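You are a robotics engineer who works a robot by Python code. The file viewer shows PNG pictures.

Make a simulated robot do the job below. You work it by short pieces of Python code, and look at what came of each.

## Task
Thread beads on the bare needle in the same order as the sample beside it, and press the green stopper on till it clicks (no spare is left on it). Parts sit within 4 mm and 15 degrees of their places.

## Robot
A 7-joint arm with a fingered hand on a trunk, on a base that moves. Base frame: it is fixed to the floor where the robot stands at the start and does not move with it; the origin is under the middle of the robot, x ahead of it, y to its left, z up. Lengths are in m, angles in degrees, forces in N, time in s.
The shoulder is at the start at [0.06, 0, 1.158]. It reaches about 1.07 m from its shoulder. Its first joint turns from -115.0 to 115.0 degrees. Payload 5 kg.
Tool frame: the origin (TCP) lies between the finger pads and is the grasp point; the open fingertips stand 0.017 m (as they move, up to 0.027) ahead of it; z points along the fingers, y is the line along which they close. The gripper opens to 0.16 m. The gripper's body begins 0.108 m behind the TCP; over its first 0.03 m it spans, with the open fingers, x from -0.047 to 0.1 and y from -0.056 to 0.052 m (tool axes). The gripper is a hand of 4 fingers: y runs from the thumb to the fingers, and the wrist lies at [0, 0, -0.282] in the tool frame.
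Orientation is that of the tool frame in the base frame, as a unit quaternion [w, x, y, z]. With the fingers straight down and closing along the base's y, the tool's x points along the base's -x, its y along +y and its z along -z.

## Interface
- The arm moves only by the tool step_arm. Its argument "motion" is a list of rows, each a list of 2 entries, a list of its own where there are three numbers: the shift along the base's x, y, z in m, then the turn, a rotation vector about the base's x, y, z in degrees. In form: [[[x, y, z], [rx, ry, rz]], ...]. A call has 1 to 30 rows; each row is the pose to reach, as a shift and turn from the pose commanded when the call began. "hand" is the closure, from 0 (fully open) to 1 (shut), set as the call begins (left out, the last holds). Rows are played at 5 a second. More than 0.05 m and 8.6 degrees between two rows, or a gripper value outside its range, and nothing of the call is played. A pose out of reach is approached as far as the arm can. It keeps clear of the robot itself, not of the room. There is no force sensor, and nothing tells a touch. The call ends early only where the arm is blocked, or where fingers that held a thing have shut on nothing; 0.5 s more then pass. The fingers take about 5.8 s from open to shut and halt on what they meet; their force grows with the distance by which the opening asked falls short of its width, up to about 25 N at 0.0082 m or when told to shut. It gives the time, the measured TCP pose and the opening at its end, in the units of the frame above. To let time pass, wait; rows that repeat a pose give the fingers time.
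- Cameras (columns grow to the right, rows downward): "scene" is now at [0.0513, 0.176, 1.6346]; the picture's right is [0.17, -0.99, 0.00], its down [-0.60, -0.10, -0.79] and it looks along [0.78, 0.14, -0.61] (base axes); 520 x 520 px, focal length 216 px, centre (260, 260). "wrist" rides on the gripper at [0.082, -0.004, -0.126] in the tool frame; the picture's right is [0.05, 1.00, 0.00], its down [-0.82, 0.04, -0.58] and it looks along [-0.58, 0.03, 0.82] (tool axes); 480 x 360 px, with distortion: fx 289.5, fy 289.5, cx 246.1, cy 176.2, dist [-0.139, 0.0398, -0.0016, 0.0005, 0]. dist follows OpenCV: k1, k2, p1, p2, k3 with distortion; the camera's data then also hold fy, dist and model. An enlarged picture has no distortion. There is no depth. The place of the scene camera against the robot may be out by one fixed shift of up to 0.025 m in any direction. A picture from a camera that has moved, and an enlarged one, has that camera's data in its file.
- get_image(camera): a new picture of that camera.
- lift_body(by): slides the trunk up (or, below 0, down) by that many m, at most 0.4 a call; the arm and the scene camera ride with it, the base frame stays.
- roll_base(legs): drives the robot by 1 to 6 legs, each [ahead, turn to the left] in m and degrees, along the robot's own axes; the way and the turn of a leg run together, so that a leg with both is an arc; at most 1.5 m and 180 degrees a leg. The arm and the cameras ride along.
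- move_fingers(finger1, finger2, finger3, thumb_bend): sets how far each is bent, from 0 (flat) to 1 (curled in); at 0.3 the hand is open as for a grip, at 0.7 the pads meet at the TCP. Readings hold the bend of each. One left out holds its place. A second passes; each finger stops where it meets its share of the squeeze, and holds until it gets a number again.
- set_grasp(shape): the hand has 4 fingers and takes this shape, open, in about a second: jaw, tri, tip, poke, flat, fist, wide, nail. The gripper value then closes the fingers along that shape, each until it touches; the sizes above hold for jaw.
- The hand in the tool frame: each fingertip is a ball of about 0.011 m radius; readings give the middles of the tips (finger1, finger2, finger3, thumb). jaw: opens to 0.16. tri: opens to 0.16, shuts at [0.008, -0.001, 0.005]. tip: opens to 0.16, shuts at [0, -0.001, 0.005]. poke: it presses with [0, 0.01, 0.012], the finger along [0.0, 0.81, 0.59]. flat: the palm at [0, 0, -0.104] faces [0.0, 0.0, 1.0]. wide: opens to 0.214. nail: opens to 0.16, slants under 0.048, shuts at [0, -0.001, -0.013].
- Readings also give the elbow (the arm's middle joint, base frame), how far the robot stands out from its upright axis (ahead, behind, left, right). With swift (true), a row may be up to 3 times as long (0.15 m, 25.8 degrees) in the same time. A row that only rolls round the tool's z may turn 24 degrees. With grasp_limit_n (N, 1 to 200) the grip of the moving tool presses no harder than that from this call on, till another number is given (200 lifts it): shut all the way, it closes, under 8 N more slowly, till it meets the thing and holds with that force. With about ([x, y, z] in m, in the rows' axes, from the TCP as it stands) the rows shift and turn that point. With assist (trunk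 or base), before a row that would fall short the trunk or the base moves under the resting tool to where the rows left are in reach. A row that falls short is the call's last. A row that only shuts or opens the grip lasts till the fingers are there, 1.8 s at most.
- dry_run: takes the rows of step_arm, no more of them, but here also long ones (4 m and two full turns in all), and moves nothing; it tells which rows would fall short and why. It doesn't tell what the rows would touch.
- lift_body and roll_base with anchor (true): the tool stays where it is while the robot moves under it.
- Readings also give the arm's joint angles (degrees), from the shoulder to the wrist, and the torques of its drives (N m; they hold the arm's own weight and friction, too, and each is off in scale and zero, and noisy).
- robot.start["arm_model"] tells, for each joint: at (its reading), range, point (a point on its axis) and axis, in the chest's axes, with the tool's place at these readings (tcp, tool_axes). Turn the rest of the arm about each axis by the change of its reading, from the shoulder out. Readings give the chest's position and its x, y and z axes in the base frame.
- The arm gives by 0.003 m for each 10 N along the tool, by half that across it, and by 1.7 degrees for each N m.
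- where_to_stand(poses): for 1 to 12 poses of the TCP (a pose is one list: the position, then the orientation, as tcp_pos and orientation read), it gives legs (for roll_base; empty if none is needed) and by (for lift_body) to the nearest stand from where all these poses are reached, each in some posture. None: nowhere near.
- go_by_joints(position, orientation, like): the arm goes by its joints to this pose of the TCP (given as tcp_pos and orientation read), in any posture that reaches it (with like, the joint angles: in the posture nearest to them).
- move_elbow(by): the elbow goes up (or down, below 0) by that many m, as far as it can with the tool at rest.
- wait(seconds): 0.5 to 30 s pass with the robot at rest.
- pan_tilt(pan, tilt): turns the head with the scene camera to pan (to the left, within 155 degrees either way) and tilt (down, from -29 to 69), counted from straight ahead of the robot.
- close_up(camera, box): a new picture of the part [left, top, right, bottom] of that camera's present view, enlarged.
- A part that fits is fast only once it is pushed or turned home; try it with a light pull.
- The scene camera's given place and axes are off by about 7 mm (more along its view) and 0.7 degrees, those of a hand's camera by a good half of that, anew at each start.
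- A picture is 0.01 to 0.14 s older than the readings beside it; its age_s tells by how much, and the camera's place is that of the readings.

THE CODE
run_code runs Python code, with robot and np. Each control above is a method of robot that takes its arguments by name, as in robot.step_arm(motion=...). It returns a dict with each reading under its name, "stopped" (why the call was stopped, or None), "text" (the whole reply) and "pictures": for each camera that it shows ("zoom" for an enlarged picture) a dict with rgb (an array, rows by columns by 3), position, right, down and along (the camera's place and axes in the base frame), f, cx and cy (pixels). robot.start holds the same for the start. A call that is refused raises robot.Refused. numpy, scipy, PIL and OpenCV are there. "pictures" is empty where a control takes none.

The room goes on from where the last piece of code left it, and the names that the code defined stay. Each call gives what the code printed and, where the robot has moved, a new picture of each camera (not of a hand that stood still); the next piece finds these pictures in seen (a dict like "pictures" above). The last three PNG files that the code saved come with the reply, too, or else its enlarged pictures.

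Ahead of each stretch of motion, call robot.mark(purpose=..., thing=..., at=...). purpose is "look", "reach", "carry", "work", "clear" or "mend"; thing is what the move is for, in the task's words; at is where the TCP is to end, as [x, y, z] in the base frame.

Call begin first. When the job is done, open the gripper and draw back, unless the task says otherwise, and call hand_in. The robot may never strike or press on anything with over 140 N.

Request:
begin()

```text
The code runs in /workdir/runs/start0.
t: 0.0
tcp_pos: [0.6133, -0.1383, 1.1377]
orientation: [-0.001, -0.001, 1.0, 0.0]
opening: 0.1602
shape: jaw
bend: [0.3, 0.3, 0.3, 0.3]
fingertips: [[0.0302, 0.0907, 0.0074], [0.0001, 0.0898, 0.0067], [-0.03, 0.09, 0.0064], [0.0002, -0.0924, 0.0044]]
joint angles: [39.1, 25.5, 34.3, 85.4, -40.3, 87.5, -118.8]
joint torques: [-0.28, -20.46, 5.02, -11.26, 0.11, 0.03, 0.08]
elbow: [0.2254, -0.1086, 1.4949]
trunk travel left (down, up): [-0.767, 0.223]
robot x, y, heading: [-0.0001, 0.0025, 0.1]
stands out: [0.676, 0.302, 0.345, 0.345]
chest position: [0.0, -0.0005, 1.1577]
chest axes: [[1.0, 0.0, -0.0001], [0.0, 1.0, 0.0], [0.0001, 0.0, 1.0]]
head pan, tilt: [9.9, 37.5]
at 0 s; pictures: scene, wrist
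```

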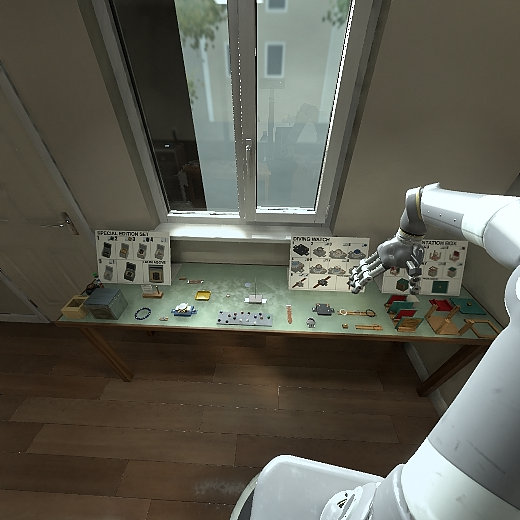

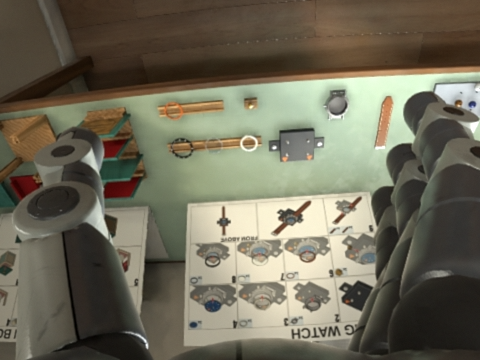

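```python
print(robot.start.keys())
print(robot.start['arm_model'])
for k,v in robot.start['pictures'].items():
    print(k,{a:b for a,b in v.items() if a!='rgb'})
r=robot.close_up(camera='scene',box=[200,255,290,345])
print(r['text'])
z=r['pictures']['zoom']; print({a:b for a,b in z.items() if a!='rgb'}, z['rgb'].shape)
r2=robot.close_up(camera='scene',box=[130,200,330,400])
```

```text
dict_keys(['stopped', 'text', 't', 'tcp_pos', 'orientation', 'opening', 'shape', 'bend', 'fingertips', 'joint angles', 'joint torques', 'elbow', 'trunk travel left (down, up)', 'robot x, y, heading', 'stands out', 'chest position', 'chest axes', 'head pan, tilt', 'pictures', 'arm_model'])
{'at': [39.08, 25.51, 34.31, 85.42, -40.29, 87.5, -118.78], 'range': [[-112.0, 112.0], [-18.0, 155.0], [-147.0, 147.0], [2.0, 147.0], [-164.0, 164.0], [-164.0, 164.0], [-172.0, 172.0]], 'point': [[0.0599, 0.0, -0.0999], [0.0599, 0.0, 0.0001], [0.0987, -0.0315, 0.1048], [0.2262, -0.1063, 0.3352], [0.3569, -0.1237, 0.3363], [0.6129, -0.1382, 0.2608], [0.6129, -0.1382, 0.1908]], 'axis': [[0.0001, 0.0, -1.0], [0.6304, 0.7763, 0.0], [0.3343, -0.2715, 0.9025], [0.1259, 0.9619, 0.2428], [0.9577, -0.054, -0.2826], [0.4173, 0.7584, -0.5007], [0.0002, -0.0008, -1.0]], 'slides': [False, False, False, False, False, False, False], 'tcp': [0.613, -0.1384, -0.021], 'tool_axes': [[-1.0, 0.0004, -0.0002], [0.0004, 1.0, -0.0008], [0.0002, -0.0008, -1.0]]}
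scene {'position': array([0.0513, 0.176 , 1.6346]), 'right': array([ 0.1722, -0.9851,  0.    ]), 'down': array([-0.6004, -0.1049, -0.7928]), 'along': array([ 0.781 ,  0.1365, -0.6095]), 'f': 215.6, 'cx': 260.0, 'cy': 260.0, 'age_s': 0.021}
wrist {'position': array([ 0.5317, -0.1419,  1.2622]), 'right': array([-5.090e-02,  9.987e-01, -1.000e-04]), 'down': array([0.8152, 0.0416, 0.5777]), 'along': array([ 0.577 ,  0.0293, -0.8163]), 'f': 289.5, 'cx': 246.1, 'cy': 176.2, 'fy': 289.5, 'dist': array([-0.139 ,  0.0398, -0.0016,  0.0005,  0.    ]), 'model': 'radial', 'age_s': 0.024}
5.78 times; it has an f, cx and cy of its own
{'position': array([0.0513, 0.176 , 1.6346]), 'right': array([ 0.1722, -0.9851,  0.    ]), 'down': array([-0.6004, -0.1049, -0.7928]), 'along': array([ 0.781 ,  0.1365, -0.6095]), 'f': 1245.5, 'cx': 346.7, 'cy': 28.9, 'age_s': 0.021} (520, 520, 3)
at 0 s; pictures: 002_zoom.png, 003_zoom.png
```

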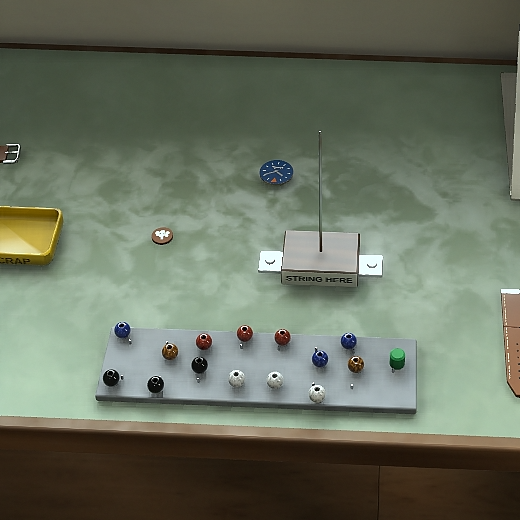

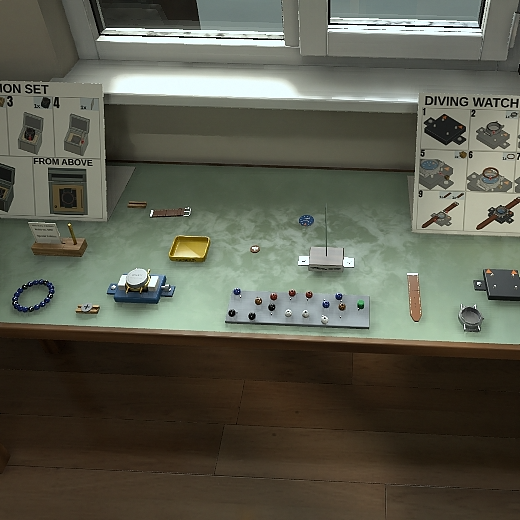

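```python
r=robot.close_up(camera='scene',box=[125,270,185,330])
r=robot.close_up(camera='scene',box=[213,290,277,340])
r=robot.close_up(camera='scene',box=[230,265,280,315])
```

```text
at 0 s; pictures: 004_zoom.png, 005_zoom.png, 006_zoom.png
```

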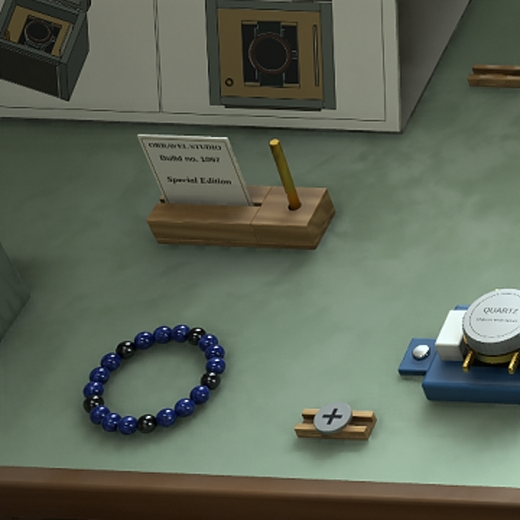

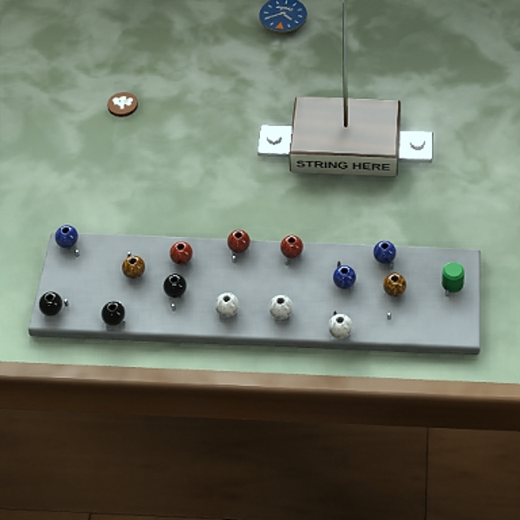

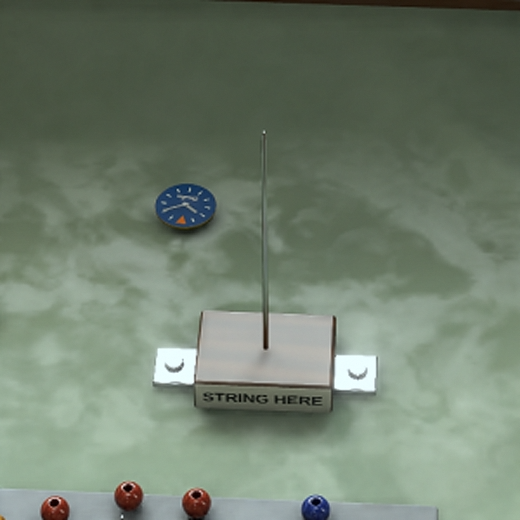

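```python
r=robot.close_up(camera='scene',box=[50,220,180,350])
r=robot.close_up(camera='scene',box=[275,225,395,345])
r=robot.close_up(camera='scene',box=[375,225,505,355])
```

```text
at 0 s; pictures: 007_zoom.png, 008_zoom.png, 009_zoom.png
```

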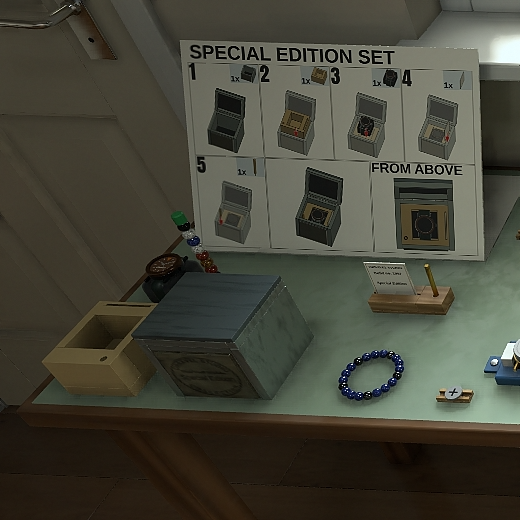

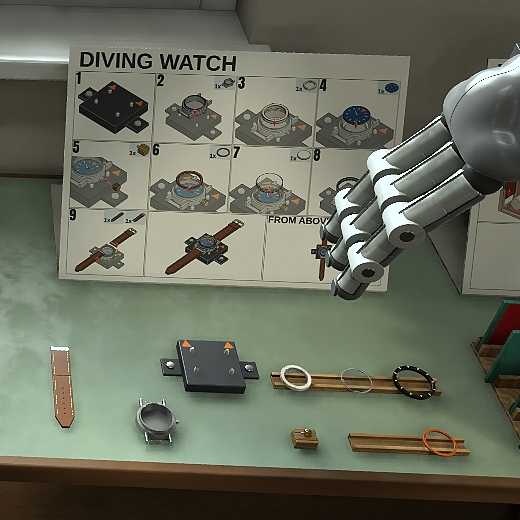

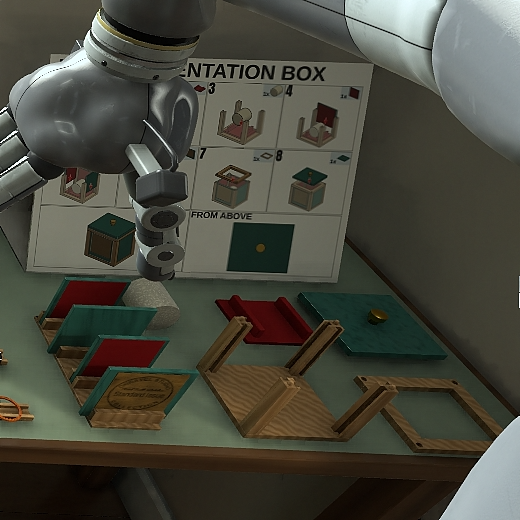

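```python
r=robot.close_up(camera='scene',box=[80,262,120,302])
z=r['pictures']['zoom']; print({a:b for a,b in z.items() if a!='rgb'})
from PIL import Image
im=Image.fromarray(np.clip((z['rgb']/255.)**0.6*255,0,255).astype(np.uint8)).resize((1040,1040),Image.LANCZOS); im.save('a.png')
def ray(p,u,v):
    d=p['along']+p['right']*(u-p['cx'])/p['f']+p['down']*(v-p['cy'])/p.get('fy',p['f'])
    return p['position'],d/np.linalg.norm(d)
def hit(p,u,v,zz):
    o,d=ray(p,u,v); return o+d*(zz-o[2])/d[2]
S0=robot.start['pictures']['scene']; W0=robot.start['pictures']['wrist']
import cv2
def undist(p,u,v):
    if 'dist' not in p or p['dist'] is None: return u,v
    K=np.array([[p['f'],0,p['cx']],[0,p['fy'],p['cy']],[0,0,1.]])
    q=cv2.undistortPoints(np.array([[[u,v]]],float),K,np.array(p['dist'],float),P=K)[0,0]
    return q
def ray(p,u,v):
    u,v=undist(p,u,v)
    d=p['along']+p['right']*(u-p['cx'])/p['f']+p['down']*(v-p['cy'])/p.get('fy',p['f'])
    return np.array(p['position']),d/np.linalg.norm(d)
def tri(rays):
    A=np.zeros((3,3));b=np.zeros(3)
    for o,d in rays:
        M=np.eye(3)-np.outer(d,d);A+=M;b+=M@o
    x=np.linalg.solve(A,b)
    return x,[np.linalg.norm(np.cross(x-o,d)) for o,d in rays]
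# watch case, strap tip
print(tri([ray(S0,275+155*120/520,225+417*120/520),ray(W0,337,103)]))
print(tri([ray(S0,275+66*120/520,225+427*120/520),ray(W0,388,96)]))
print(tri([ray(S0,275+296*120/520,225+377*120/520),ray(W0,249,143)]))
print(tri([ray(S0,275+440*120/520,225+442*120/520),ray(W0,174,110)]))
```

```text
{'position': array([0.0513, 0.176 , 1.6346]), 'right': array([ 0.1722, -0.9851,  0.    ]), 'down': array([-0.6004, -0.1049, -0.7928]), 'along': array([ 0.781 ,  0.1365, -0.6095]), 'f': 2802.4, 'cx': 2340.0, 'cy': -26.0, 'age_s': 0.021}
(array([0.7210073 , 0.04033625, 0.76313493]), [np.float64(0.00967827844203738), np.float64(0.00967827844203737)])
(array([0.70210978, 0.13834847, 0.75082938]), [np.float64(0.007164937573568588), np.float64(0.007164937573568369)])
(array([ 0.80845729, -0.11906486,  0.76539437]), [np.float64(0.005468389951859584), np.float64(0.005468389951859389)])
(array([ 0.73965419, -0.25801478,  0.77464998]), [np.float64(0.004167257356772994), np.float64(0.004167257356772866)])
at 0 s; pictures: a.png
```

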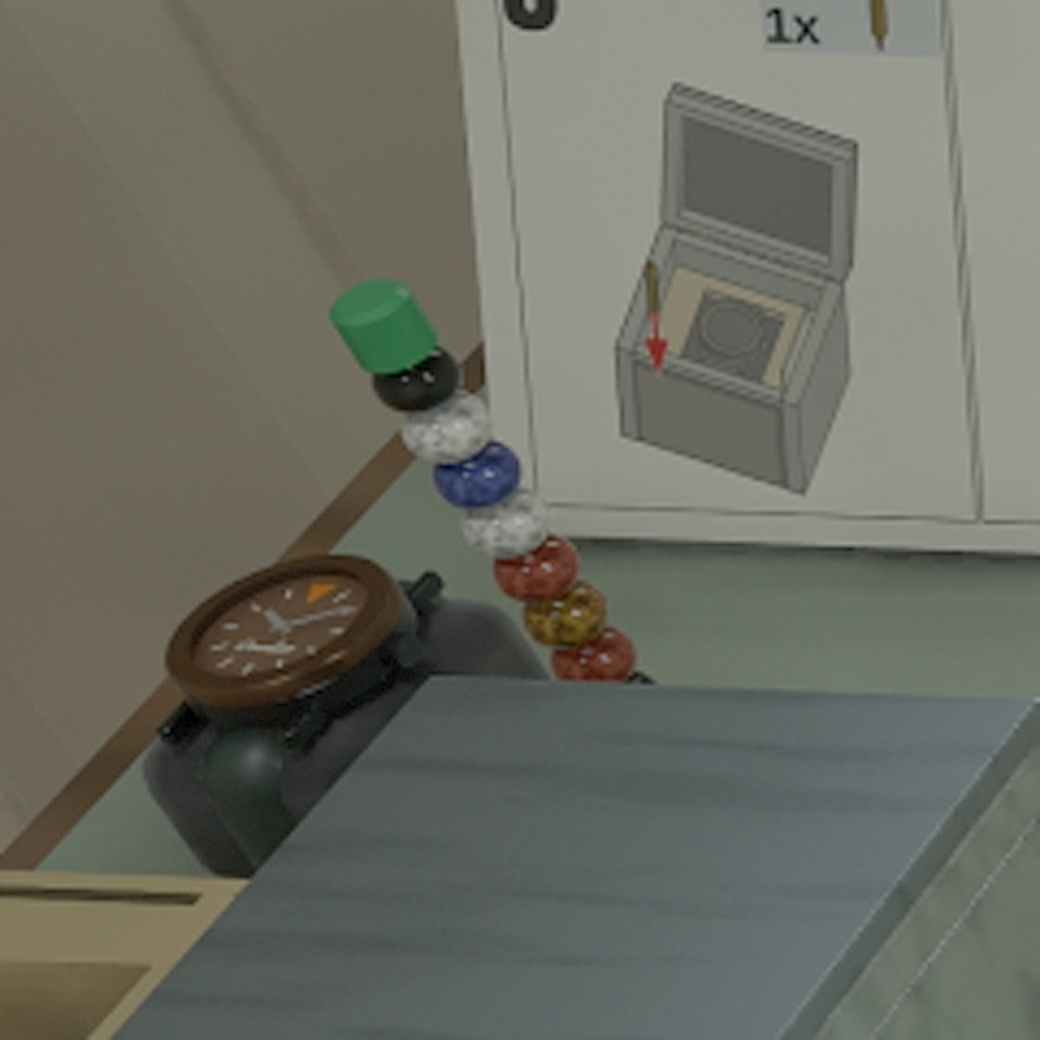

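```python
zt=0.75
def S(u,v,zz=zt): return np.round(hit(S0,u,v,zz),4)
k=90/520
print('needle base',S(200+321*k,255+251*k,0.77))
for zz in (0.86,0.88,0.9,0.92): print('needle top',S(200+320*k,255+131*k,zz))
print('rack corners',[S(200+u*k,255+v*k,0.758) for u,v in [(109,327),(417,339),(417,408),(96,396)]])
print('table edge',S(200+0*k,255+415*k),S(200+519*k,255+440*k), 'back',S(200,255+48*k),S(290,255+63*k))
k=130/520
print('table left corner',S(50+20*k,220+408*k))
print('box bottom front',S(50+180*k,220+396*k),S(50+272*k,220+399*k),S(50+312*k,220+338*k))
for zz in (0.84,0.86,0.88): print('box top',[S(50+u*k,220+v*k,zz) for u,v in [(133,334),(232,340),(279,276),(186,272)]])
for zz in (0.88,0.9,0.92): print('sample top',S(50+178*k,220+215*k,zz))
print('poster',S(50+198*k,220+252*k),S(50+484*k,220+261*k))
```

```text
needle base [0.8233 0.335  0.77  ]
needle top [0.8875 0.3471 0.86  ]
needle top [0.8659 0.3427 0.88  ]
needle top [0.8443 0.3383 0.9   ]
needle top [0.8227 0.3339 0.92  ]
rack corners [array([0.7143, 0.5043, 0.758 ]), array([0.748 , 0.2355, 0.758 ]), array([0.6778, 0.2264, 0.758 ]), array([0.6433, 0.4919, 0.758 ])]
table edge [0.6171 0.5671 0.75  ] [0.6673 0.1411 0.75  ] back [1.0813 0.758  0.75  ] [1.1564 0.1712 0.75  ]
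table left corner [0.5209 1.2777 0.75  ]
box bottom front [0.5703 1.0983 0.75  ] [0.586  0.9828 0.75  ] [0.6825 0.9975 0.75  ]
box top [array([0.5869, 1.1291, 0.84  ]), array([0.5991, 1.0056, 0.84  ]), array([0.704 , 1.0228, 0.84  ]), array([0.6897, 1.1462, 0.84  ])]
box top [array([0.5735, 1.1051, 0.86  ]), array([0.5853, 0.9847, 0.86  ]), array([0.6875, 1.0015, 0.86  ]), array([0.6737, 1.1218, 0.86  ])]
box top [array([0.56  , 1.0811, 0.88  ]), array([0.5715, 0.9638, 0.88  ]), array([0.6711, 0.9802, 0.88  ]), array([0.6576, 1.0974, 0.88  ])]
sample top [0.7493 1.1889 0.88  ]
sample top [0.7308 1.1621 0.9   ]
sample top [0.7123 1.1352 0.92  ]
poster [0.8017 1.2704 0.75  ] [0.8569 0.8446 0.75  ]
at 0 s; pictures: none, as the robot has not moved
```

```python
print(tri([ray(S0,369,238),ray(W0,184,345)]), tri([ray(S0,364.5,292),ray(W0,188,204)]))
A_rackL=robot.close_up(camera='scene',box=[213,298,249,334])['pictures']['zoom']
A_rackR=robot.close_up(camera='scene',box=[240,298,276,334])['pictures']['zoom']
A_needle=robot.close_up(camera='scene',box=[235,270,275,310])['pictures']['zoom']
A_sample=z
Image.fromarray(np.hstack([A_rackL['rgb'],A_rackR['rgb']])).resize((1560,780),Image.LANCZOS).save('a.png')
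```

```text
(array([ 1.16458643, -0.24298227,  0.998606  ]), [np.float64(0.00290941580750699), np.float64(0.0029094158075070238)]) (array([ 0.96912836, -0.24965438,  0.76870363]), [np.float64(0.004374774808997378), np.float64(0.00437477480899709)])
at 0 s; pictures: a.png
```

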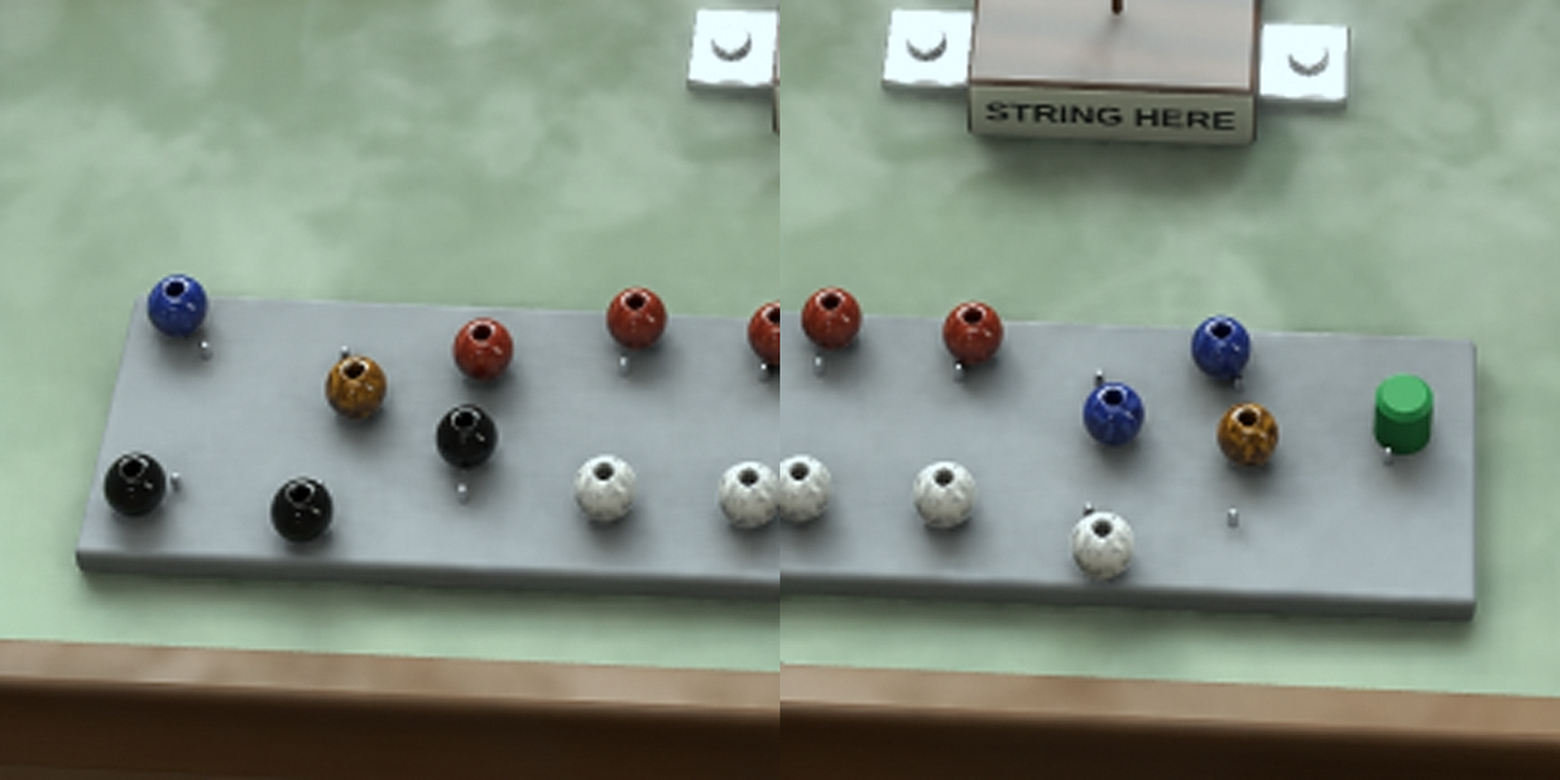

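```python
robot.mark(purpose='reach',thing='beads',at=[0.903,-0.138,1.138])
r=robot.roll_base(legs=[[0.29,0]])
print(r['text'])
```

```text
t: 2.1
tcp_pos: [0.9051, -0.137, 1.1385]
orientation: [-0.001, -0.002, 1.0, -0.001]
opening: 0.1602
shape: jaw
bend: [0.3, 0.3, 0.3, 0.3]
fingertips: [[0.0302, 0.0907, 0.0074], [0.0001, 0.0898, 0.0067], [-0.03, 0.09, 0.0064], [0.0002, -0.0924, 0.0044]]
joint angles: [39.1, 25.5, 34.3, 85.4, -40.3, 87.6, -118.8]
joint torques: [-0.07, -19.88, 5.36, -11.03, 0.14, 0.0, 0.11]
elbow: [0.5192, -0.1081, 1.4948]
trunk travel left (down, up): [-0.767, 0.223]
robot x, y, heading: [0.2891, -0.0041, -0.0]
stands out: [0.675, 0.302, 0.345, 0.345]
chest position: [0.2929, 0.0006, 1.157]
chest axes: [[1.0, 0.0015, 0.0009], [-0.0015, 1.0, 0.0], [-0.0009, 0.0, 1.0]]
head pan, tilt: [9.9, 37.5]
at 2 s; pictures: scene, wrist
```

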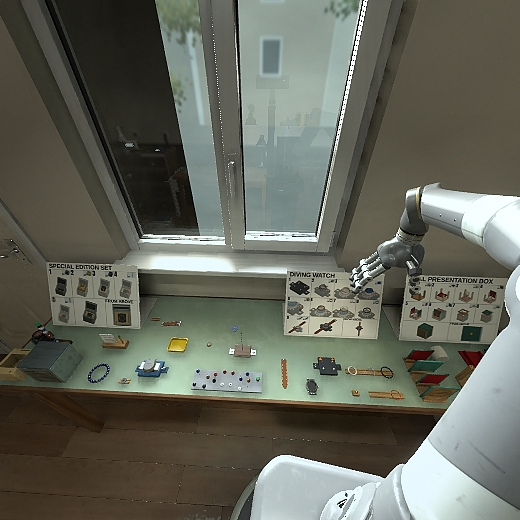

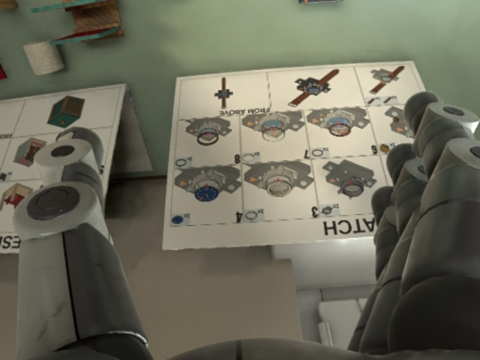

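```python
S1=seen['scene']; W1=seen['wrist']
def zoom(cam,box): return robot.close_up(camera=cam,box=[float(b) for b in box])['pictures']['zoom']
def save(p,name='a.png',g=1.0,s=2):
    a=p['rgb'] if isinstance(p,dict) else p
    im=Image.fromarray(np.clip((a/255.)**g*255,0,255).astype(np.uint8))
    im.resize((int(im.width*s),int(im.height*s)),Image.LANCZOS).save(name)
B_sample=zoom('scene',[26,314,66,354]); save(B_sample,'a.png',0.6)
B_rack=zoom('scene',[188,340,268,420]); save(B_rack,'b.png')
B_needle=zoom('scene',[222,322,262,362]); save(B_needle,'c.png')
```

```text
at 2 s; pictures: a.png, b.png, c.png
```

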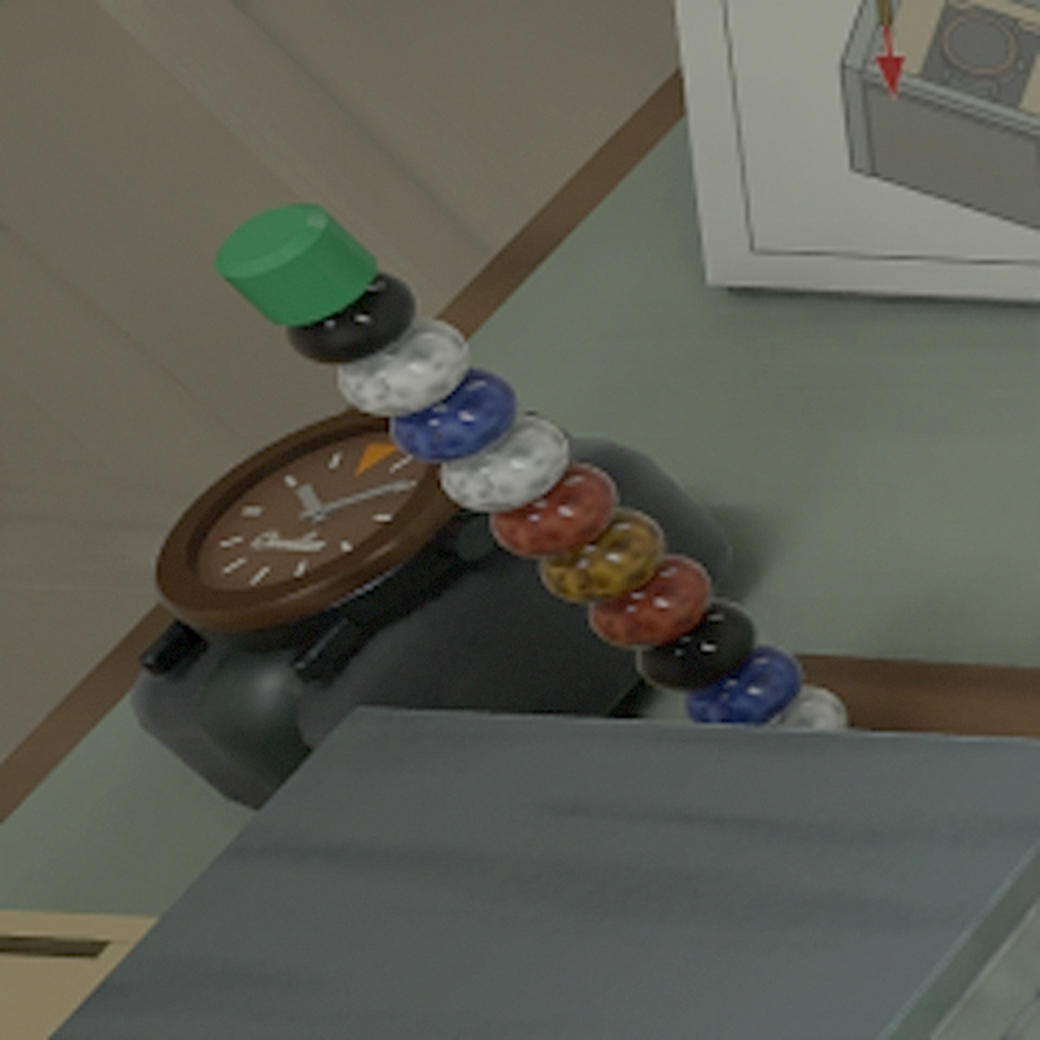

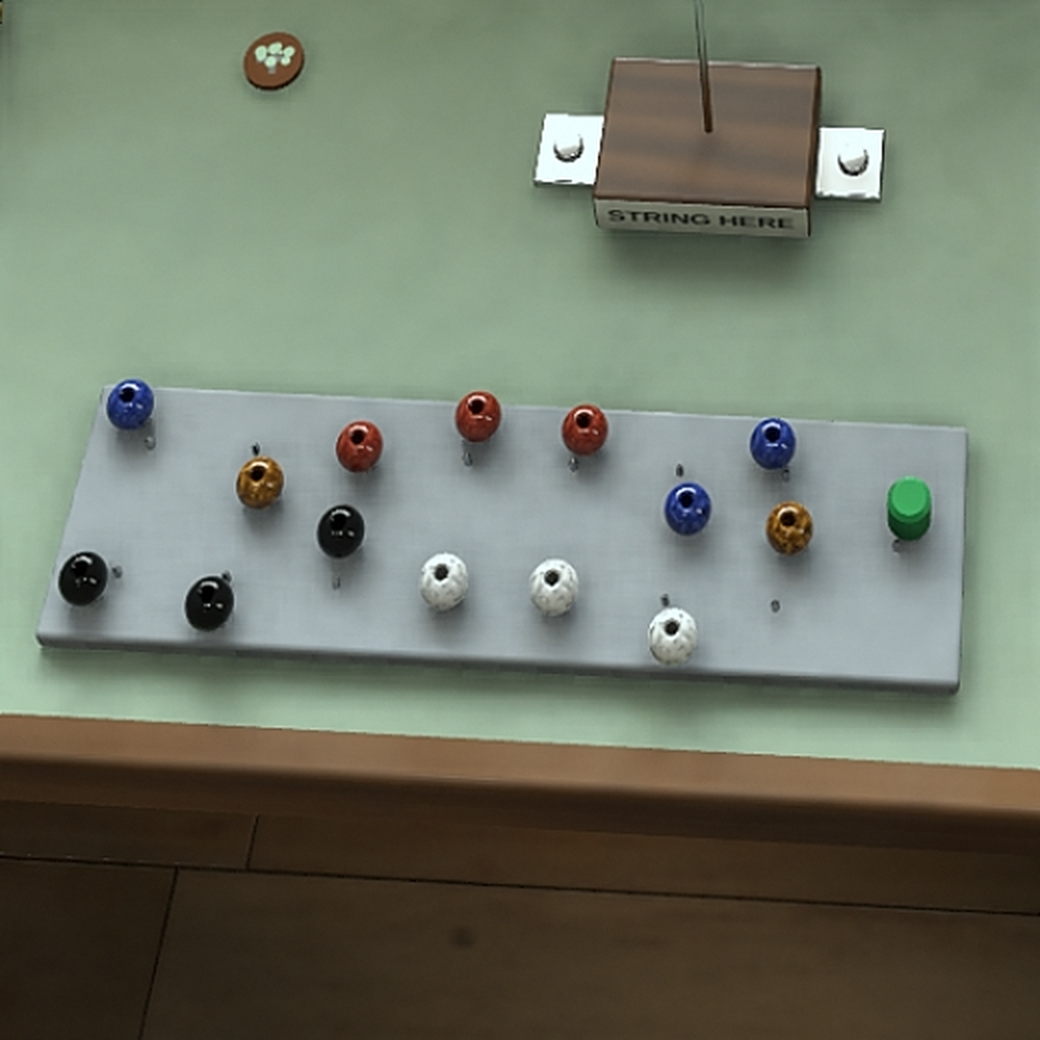

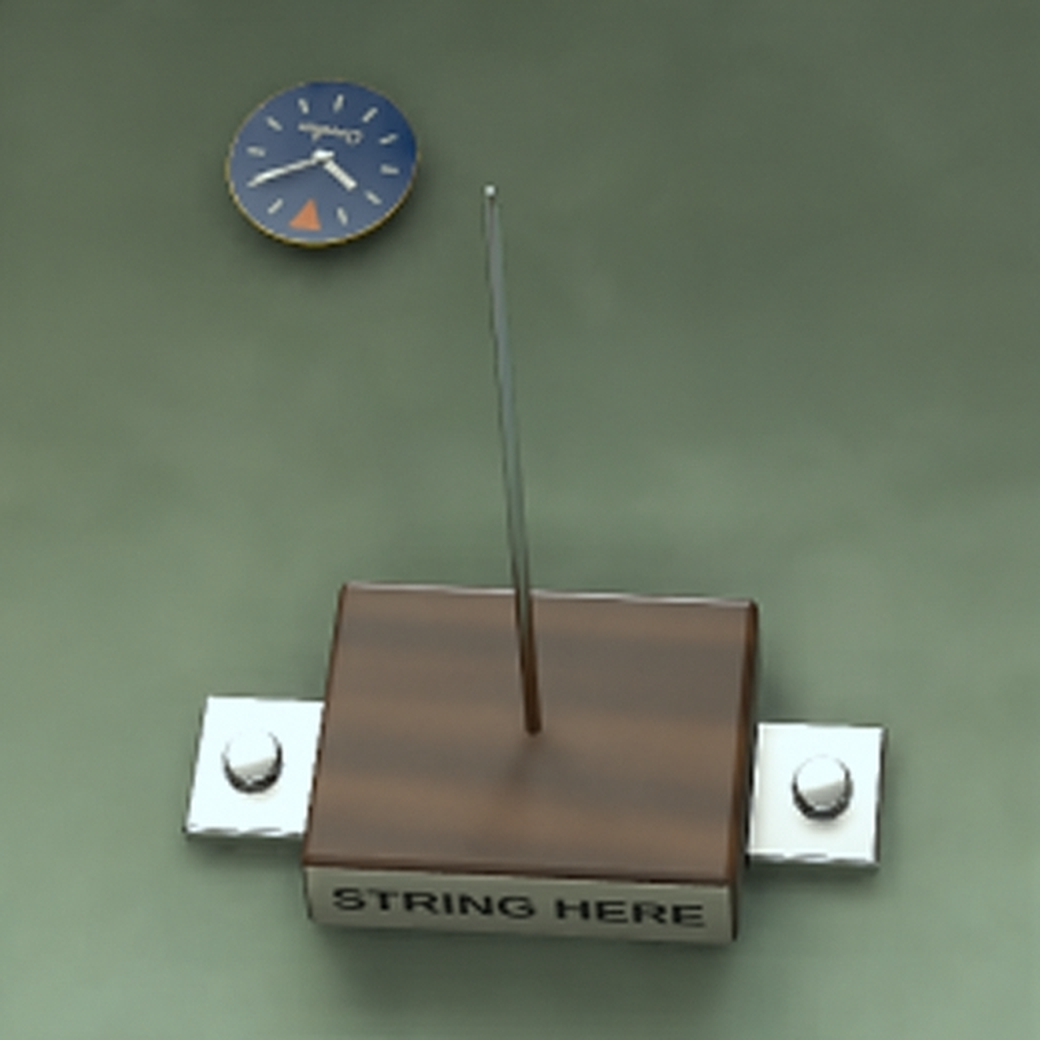

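```python
np.set_printoptions(precision=4,suppress=True,linewidth=150)
def T(*a):
    x,e=tri([ray(*q) for q in a]); return x,np.round(np.array(e)*1000,1)
sa=[(372,301),(415,377),(447,427),(477,475),(506,522),(537,568),(565,613),(594,659)]
sb=[(272,238),(352,317),(404,367),(453,415),(505,463),(555,509),(602,556),(650,601)]
for a,b in zip(sa,sb): print(T((A_sample,a[0]/2,a[1]/2),(B_sample,b[0]/2,b[1]/2)))
print('box corner',T((A_sample,432/2,676/2),(B_sample,358/2,708/2)))
print('poster corner',T((A_sample,497/2,533/2),(B_sample,709/2,285/2)))
save(A_needle,'a.png')
pa={'blue1':(A_rackL,177,305),'amber1':(A_rackL,356,386),'red1':(A_rackL,483,348),'red2':(A_rackL,637,318),'black1':(A_rackL,135,484),'black2':(A_rackL,302,509),'black3':(A_rackL,466,435),'white1':(A_rackL,605,488),
'red3':(A_rackR,973-780,332),'white2':(A_rackR,944-780,494),'blue2':(A_rackR,1114-780,413),'white3':(A_rackR,1102-780,545),'blue3':(A_rackR,1221-780,347),'amber2':(A_rackR,1248-780,434),'stop':(A_rackR,1404-780,394)}
pb={'blue1':(130,404),'amber1':(260,482),'red1':(360,446),'red2':(478,416),'black1':(83,578),'black2':(209,602),'black3':(341,531),'white1':(444,582),'red3':(585,429),'white2':(554,587),'blue2':(688,508),'white3':(673,636),'blue3':(773,443),'amber2':(789,528),'stop':(910,497)}
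B0={}
for k,(p,u,v) in pa.items():
    x,e=T((p,u/1.5,v/1.5),(B_rack,pb[k][0]/2,pb[k][1]/2)); B0[k]=x; print(k,x,e)
```

```text
(array([0.6941, 1.1089, 0.9399]), array([0.9, 0.9]))
(array([0.6945, 1.1103, 0.92  ]), array([1.2, 1.2]))
(array([0.6946, 1.1103, 0.9073]), array([1., 1.]))
(array([0.6947, 1.1105, 0.8948]), array([0.9, 0.9]))
(array([0.695 , 1.111 , 0.8818]), array([1., 1.]))
(array([0.6952, 1.1107, 0.8695]), array([0.9, 0.9]))
(array([0.6949, 1.1101, 0.8577]), array([1., 1.]))
(array([0.6952, 1.1106, 0.8447]), array([0.9, 0.9]))
box corner (array([0.6566, 1.0947, 0.8805]), array([1., 1.]))
poster corner (array([0.7829, 1.2429, 0.7749]), array([1.3, 1.3]))
blue1 [0.6976 0.4843 0.7788] [0. 0.]
amber1 [0.6832 0.4378 0.7781] [0.1 0.1]
red1 [0.6979 0.4122 0.7788] [0. 0.]
red2 [0.7125 0.3802 0.7784] [0.3 0.3]
black1 [0.6493 0.4783 0.778 ] [0. 0.]
black2 [0.6497 0.4404 0.7775] [0.1 0.1]
black3 [0.6741 0.4097 0.7787] [0. 0.]
white1 [0.6663 0.3761 0.7777] [0.1 0.1]
red3 [0.7147 0.3478 0.7777] [0.3 0.3]
white2 [0.6707 0.3447 0.777 ] [0.2 0.2]
blue2 [0.6981 0.312  0.7776] [0.3 0.3]
white3 [0.6646 0.3082 0.7757] [0.3 0.3]
blue3 [0.7207 0.2916 0.7771] [0.4 0.4]
amber2 [0.698  0.2817 0.7772] [0.5 0.5]
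stop [0.7099 0.2482 0.7836] [0.3 0.3]
at 2 s; pictures: a.png
```

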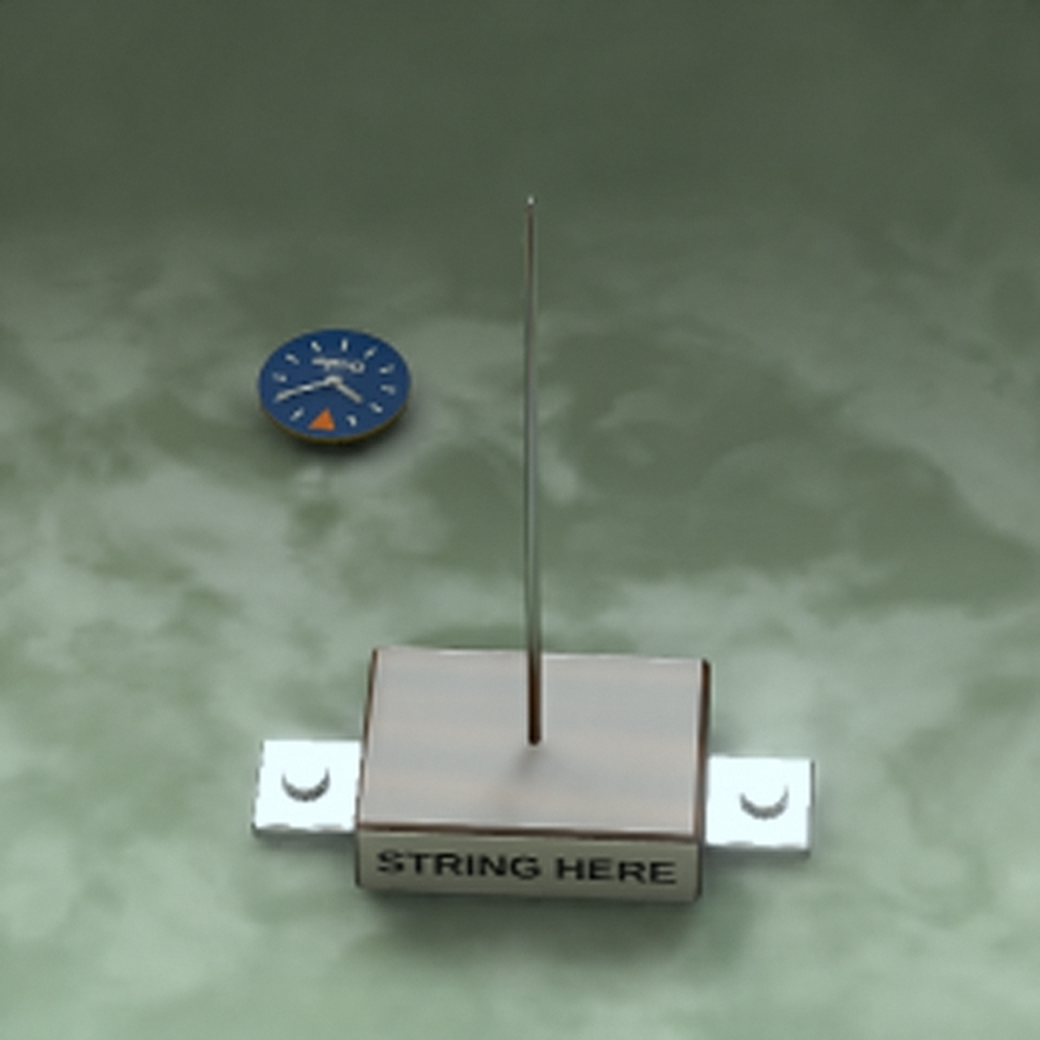

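```python
print('tip',T((A_needle,530/2,198/2),(B_needle,490/2,187/2)))
print('foot',T((A_needle,534/2,742/2),(B_needle,534/2,729/2)))
print('dial',T((A_needle,334/2,381/2),(B_needle,322/2,158/2)))
print('block bottom',T((A_needle,358/2,887/2),(B_needle,310/2,920/2)))
for a,b in [((375,648),(344,583)),((710,660),(757,601)),((700,836),(738,882)),((358,825),(304,862))]:
    print(T((A_needle,a[0]/2,a[1]/2),(B_needle,b[0]/2,b[1]/2)))
for zz in (0.79,0.8,0.81): print('sample block back edge',hit(B_sample,800/2,655/2,zz),hit(B_sample,1039/2,668/2,zz))
```

```text
tip (array([0.8068, 0.3308, 0.9351]), array([0.2, 0.2]))
foot (array([0.8096, 0.3325, 0.7846]), array([0.2, 0.2]))
dial (array([0.9134, 0.3971, 0.7756]), array([0.2, 0.2]))
block bottom (array([0.7816, 0.3634, 0.7664]), array([0.3, 0.3]))
(array([0.8288, 0.3694, 0.785 ]), array([0.2, 0.2]))
(array([0.8376, 0.3014, 0.7848]), array([0.5, 0.5]))
(array([0.7893, 0.2949, 0.7863]), array([0.1, 0.1]))
(array([0.7806, 0.3626, 0.7861]), array([0.3, 0.3]))
sample block back edge [0.7151 1.1397 0.79  ] [0.7199 1.0982 0.79  ]
sample block back edge [0.7107 1.1283 0.8   ] [0.7155 1.0873 0.8   ]
sample block back edge [0.7062 1.1169 0.81  ] [0.711  1.0764 0.81  ]
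at 2 s; pictures: none, as the robot has not moved
```

```python
p=zoom('scene',[340,220,430,310]); save(p,'a.png',0.8)
p=zoom('wrist',[10,110,130,200]); q=zoom('wrist',[360,80,480,170]); save(np.vstack([p['rgb'],q['rgb']]),'b.png',0.7,1.6)
print({a:b for a,b in p.items() if a!='rgb'},p['rgb'].shape)
p=zoom('scene',[343,262,383,302]); save(p,'c.png',0.8)
```

```text
{'position': array([ 0.8231, -0.1408,  1.2625]), 'right': array([-0.0512,  0.9987, -0.0003]), 'down': array([0.8146, 0.042 , 0.5786]), 'along': array([ 0.5779,  0.0294, -0.8156]), 'f': 986.1, 'cx': 884.9, 'cy': 257.3, 'age_s': 0.02} (358, 480, 3)
at 2 s; pictures: a.png, b.png, c.png
```

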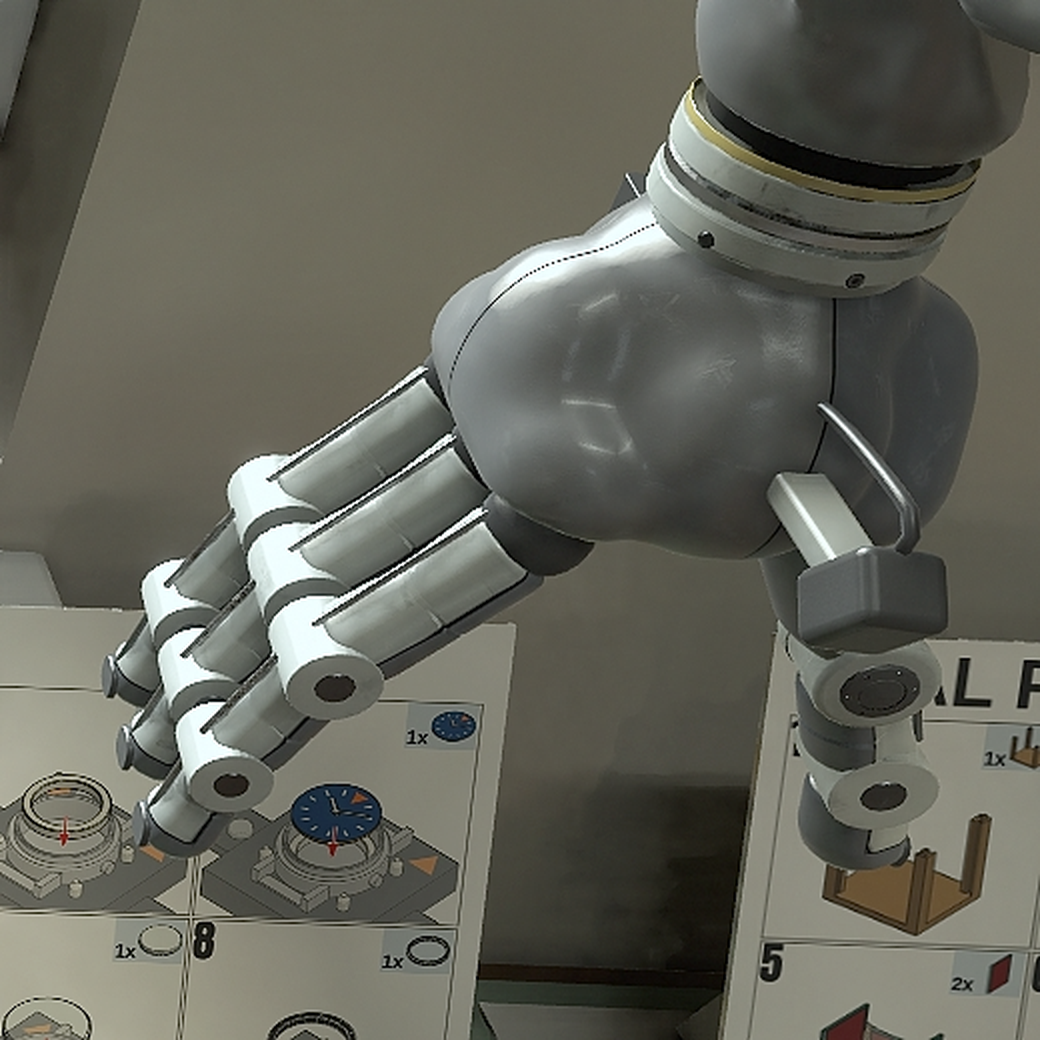

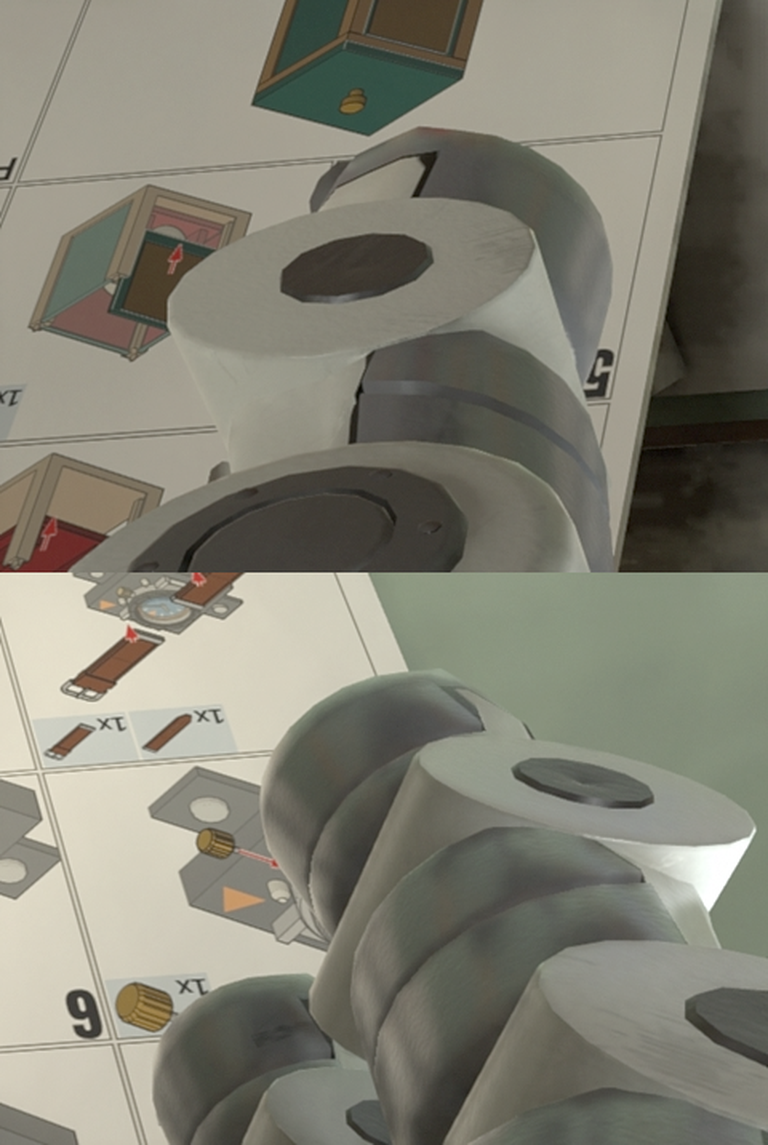

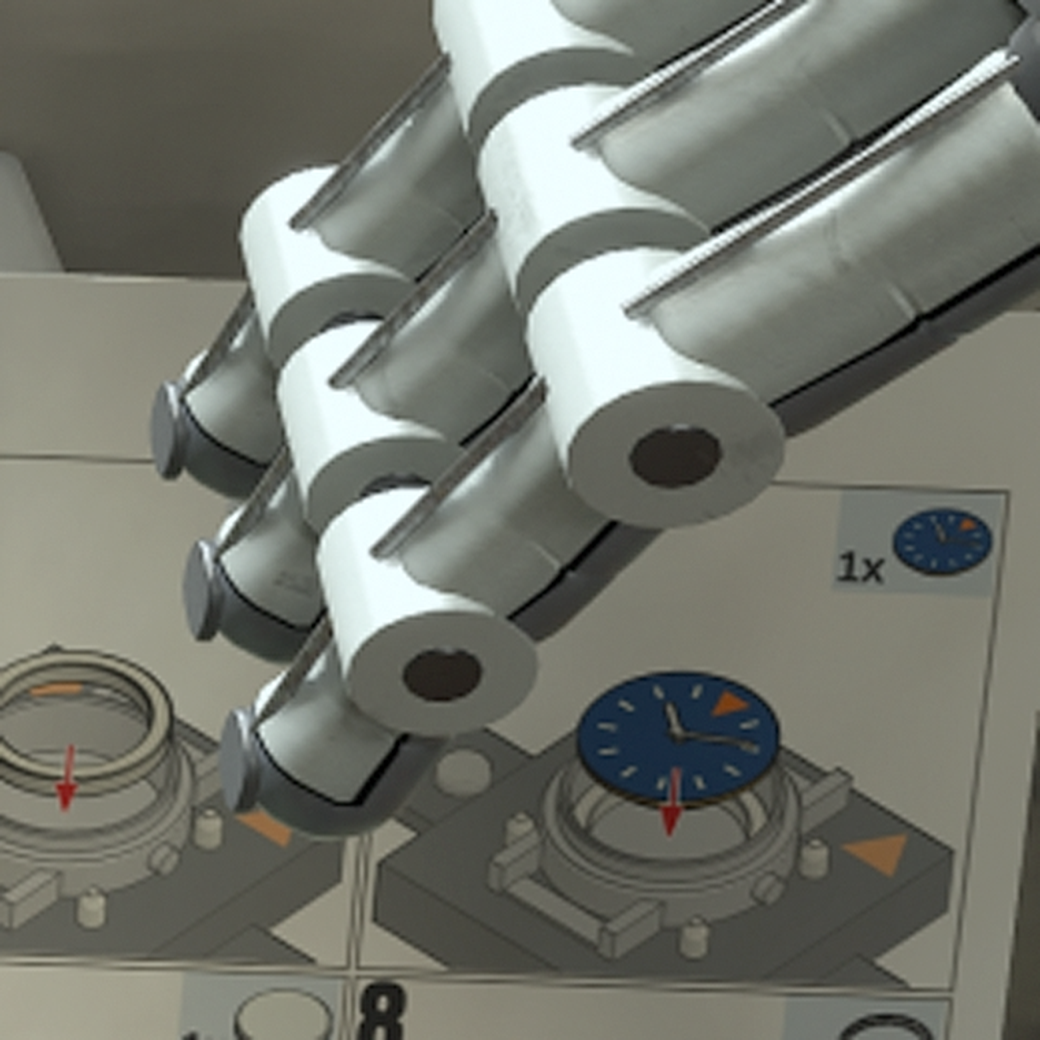

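```python
from scipy.spatial.transform import Rotation as Rot
R0=np.diag([-1.,1,-1])
def Ryaw(y): return Rot.from_euler('z',y,degrees=True).as_matrix()@R0
def quat(R):
    q=Rot.from_matrix(R).as_quat(); return [float(q[3]),float(q[0]),float(q[1]),float(q[2])]
def Rq(q): return Rot.from_quat([q[1],q[2],q[3],q[0]]).as_matrix()
cur=np.array(r['tcp_pos'])
for yaw in (0,45,90,135):
    rows=[[list(map(float,np.array(p)-cur)),[0,0,yaw]] for p in [(0.72,0.3,1.0),(0.65,0.48,0.79),(0.665,0.31,0.79),(0.71,0.25,0.79),(0.807,0.331,0.96)]]
    print(yaw,robot.dry_run(motion=rows)['text'])
```

```text
0 every row is in reach
fingertips at the last pose, as now bent (base frame): [[0.778, 0.421, 0.952], [0.808, 0.421, 0.952], [0.838, 0.421, 0.951], [0.808, 0.239, 0.955]]
45 every row is in reach
fingertips at the last pose, as now bent (base frame): [[0.723, 0.373, 0.952], [0.744, 0.394, 0.952], [0.765, 0.415, 0.951], [0.873, 0.266, 0.955]]
90 every row is in reach
fingertips at the last pose, as now bent (base frame): [[0.718, 0.3, 0.952], [0.718, 0.33, 0.952], [0.718, 0.36, 0.951], [0.9, 0.331, 0.955]]
135 every row is in reach
fingertips at the last pose, as now bent (base frame): [[0.765, 0.246, 0.952], [0.744, 0.267, 0.952], [0.723, 0.288, 0.951], [0.873, 0.396, 0.955]]
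at 2 s; pictures: scene, wrist
```

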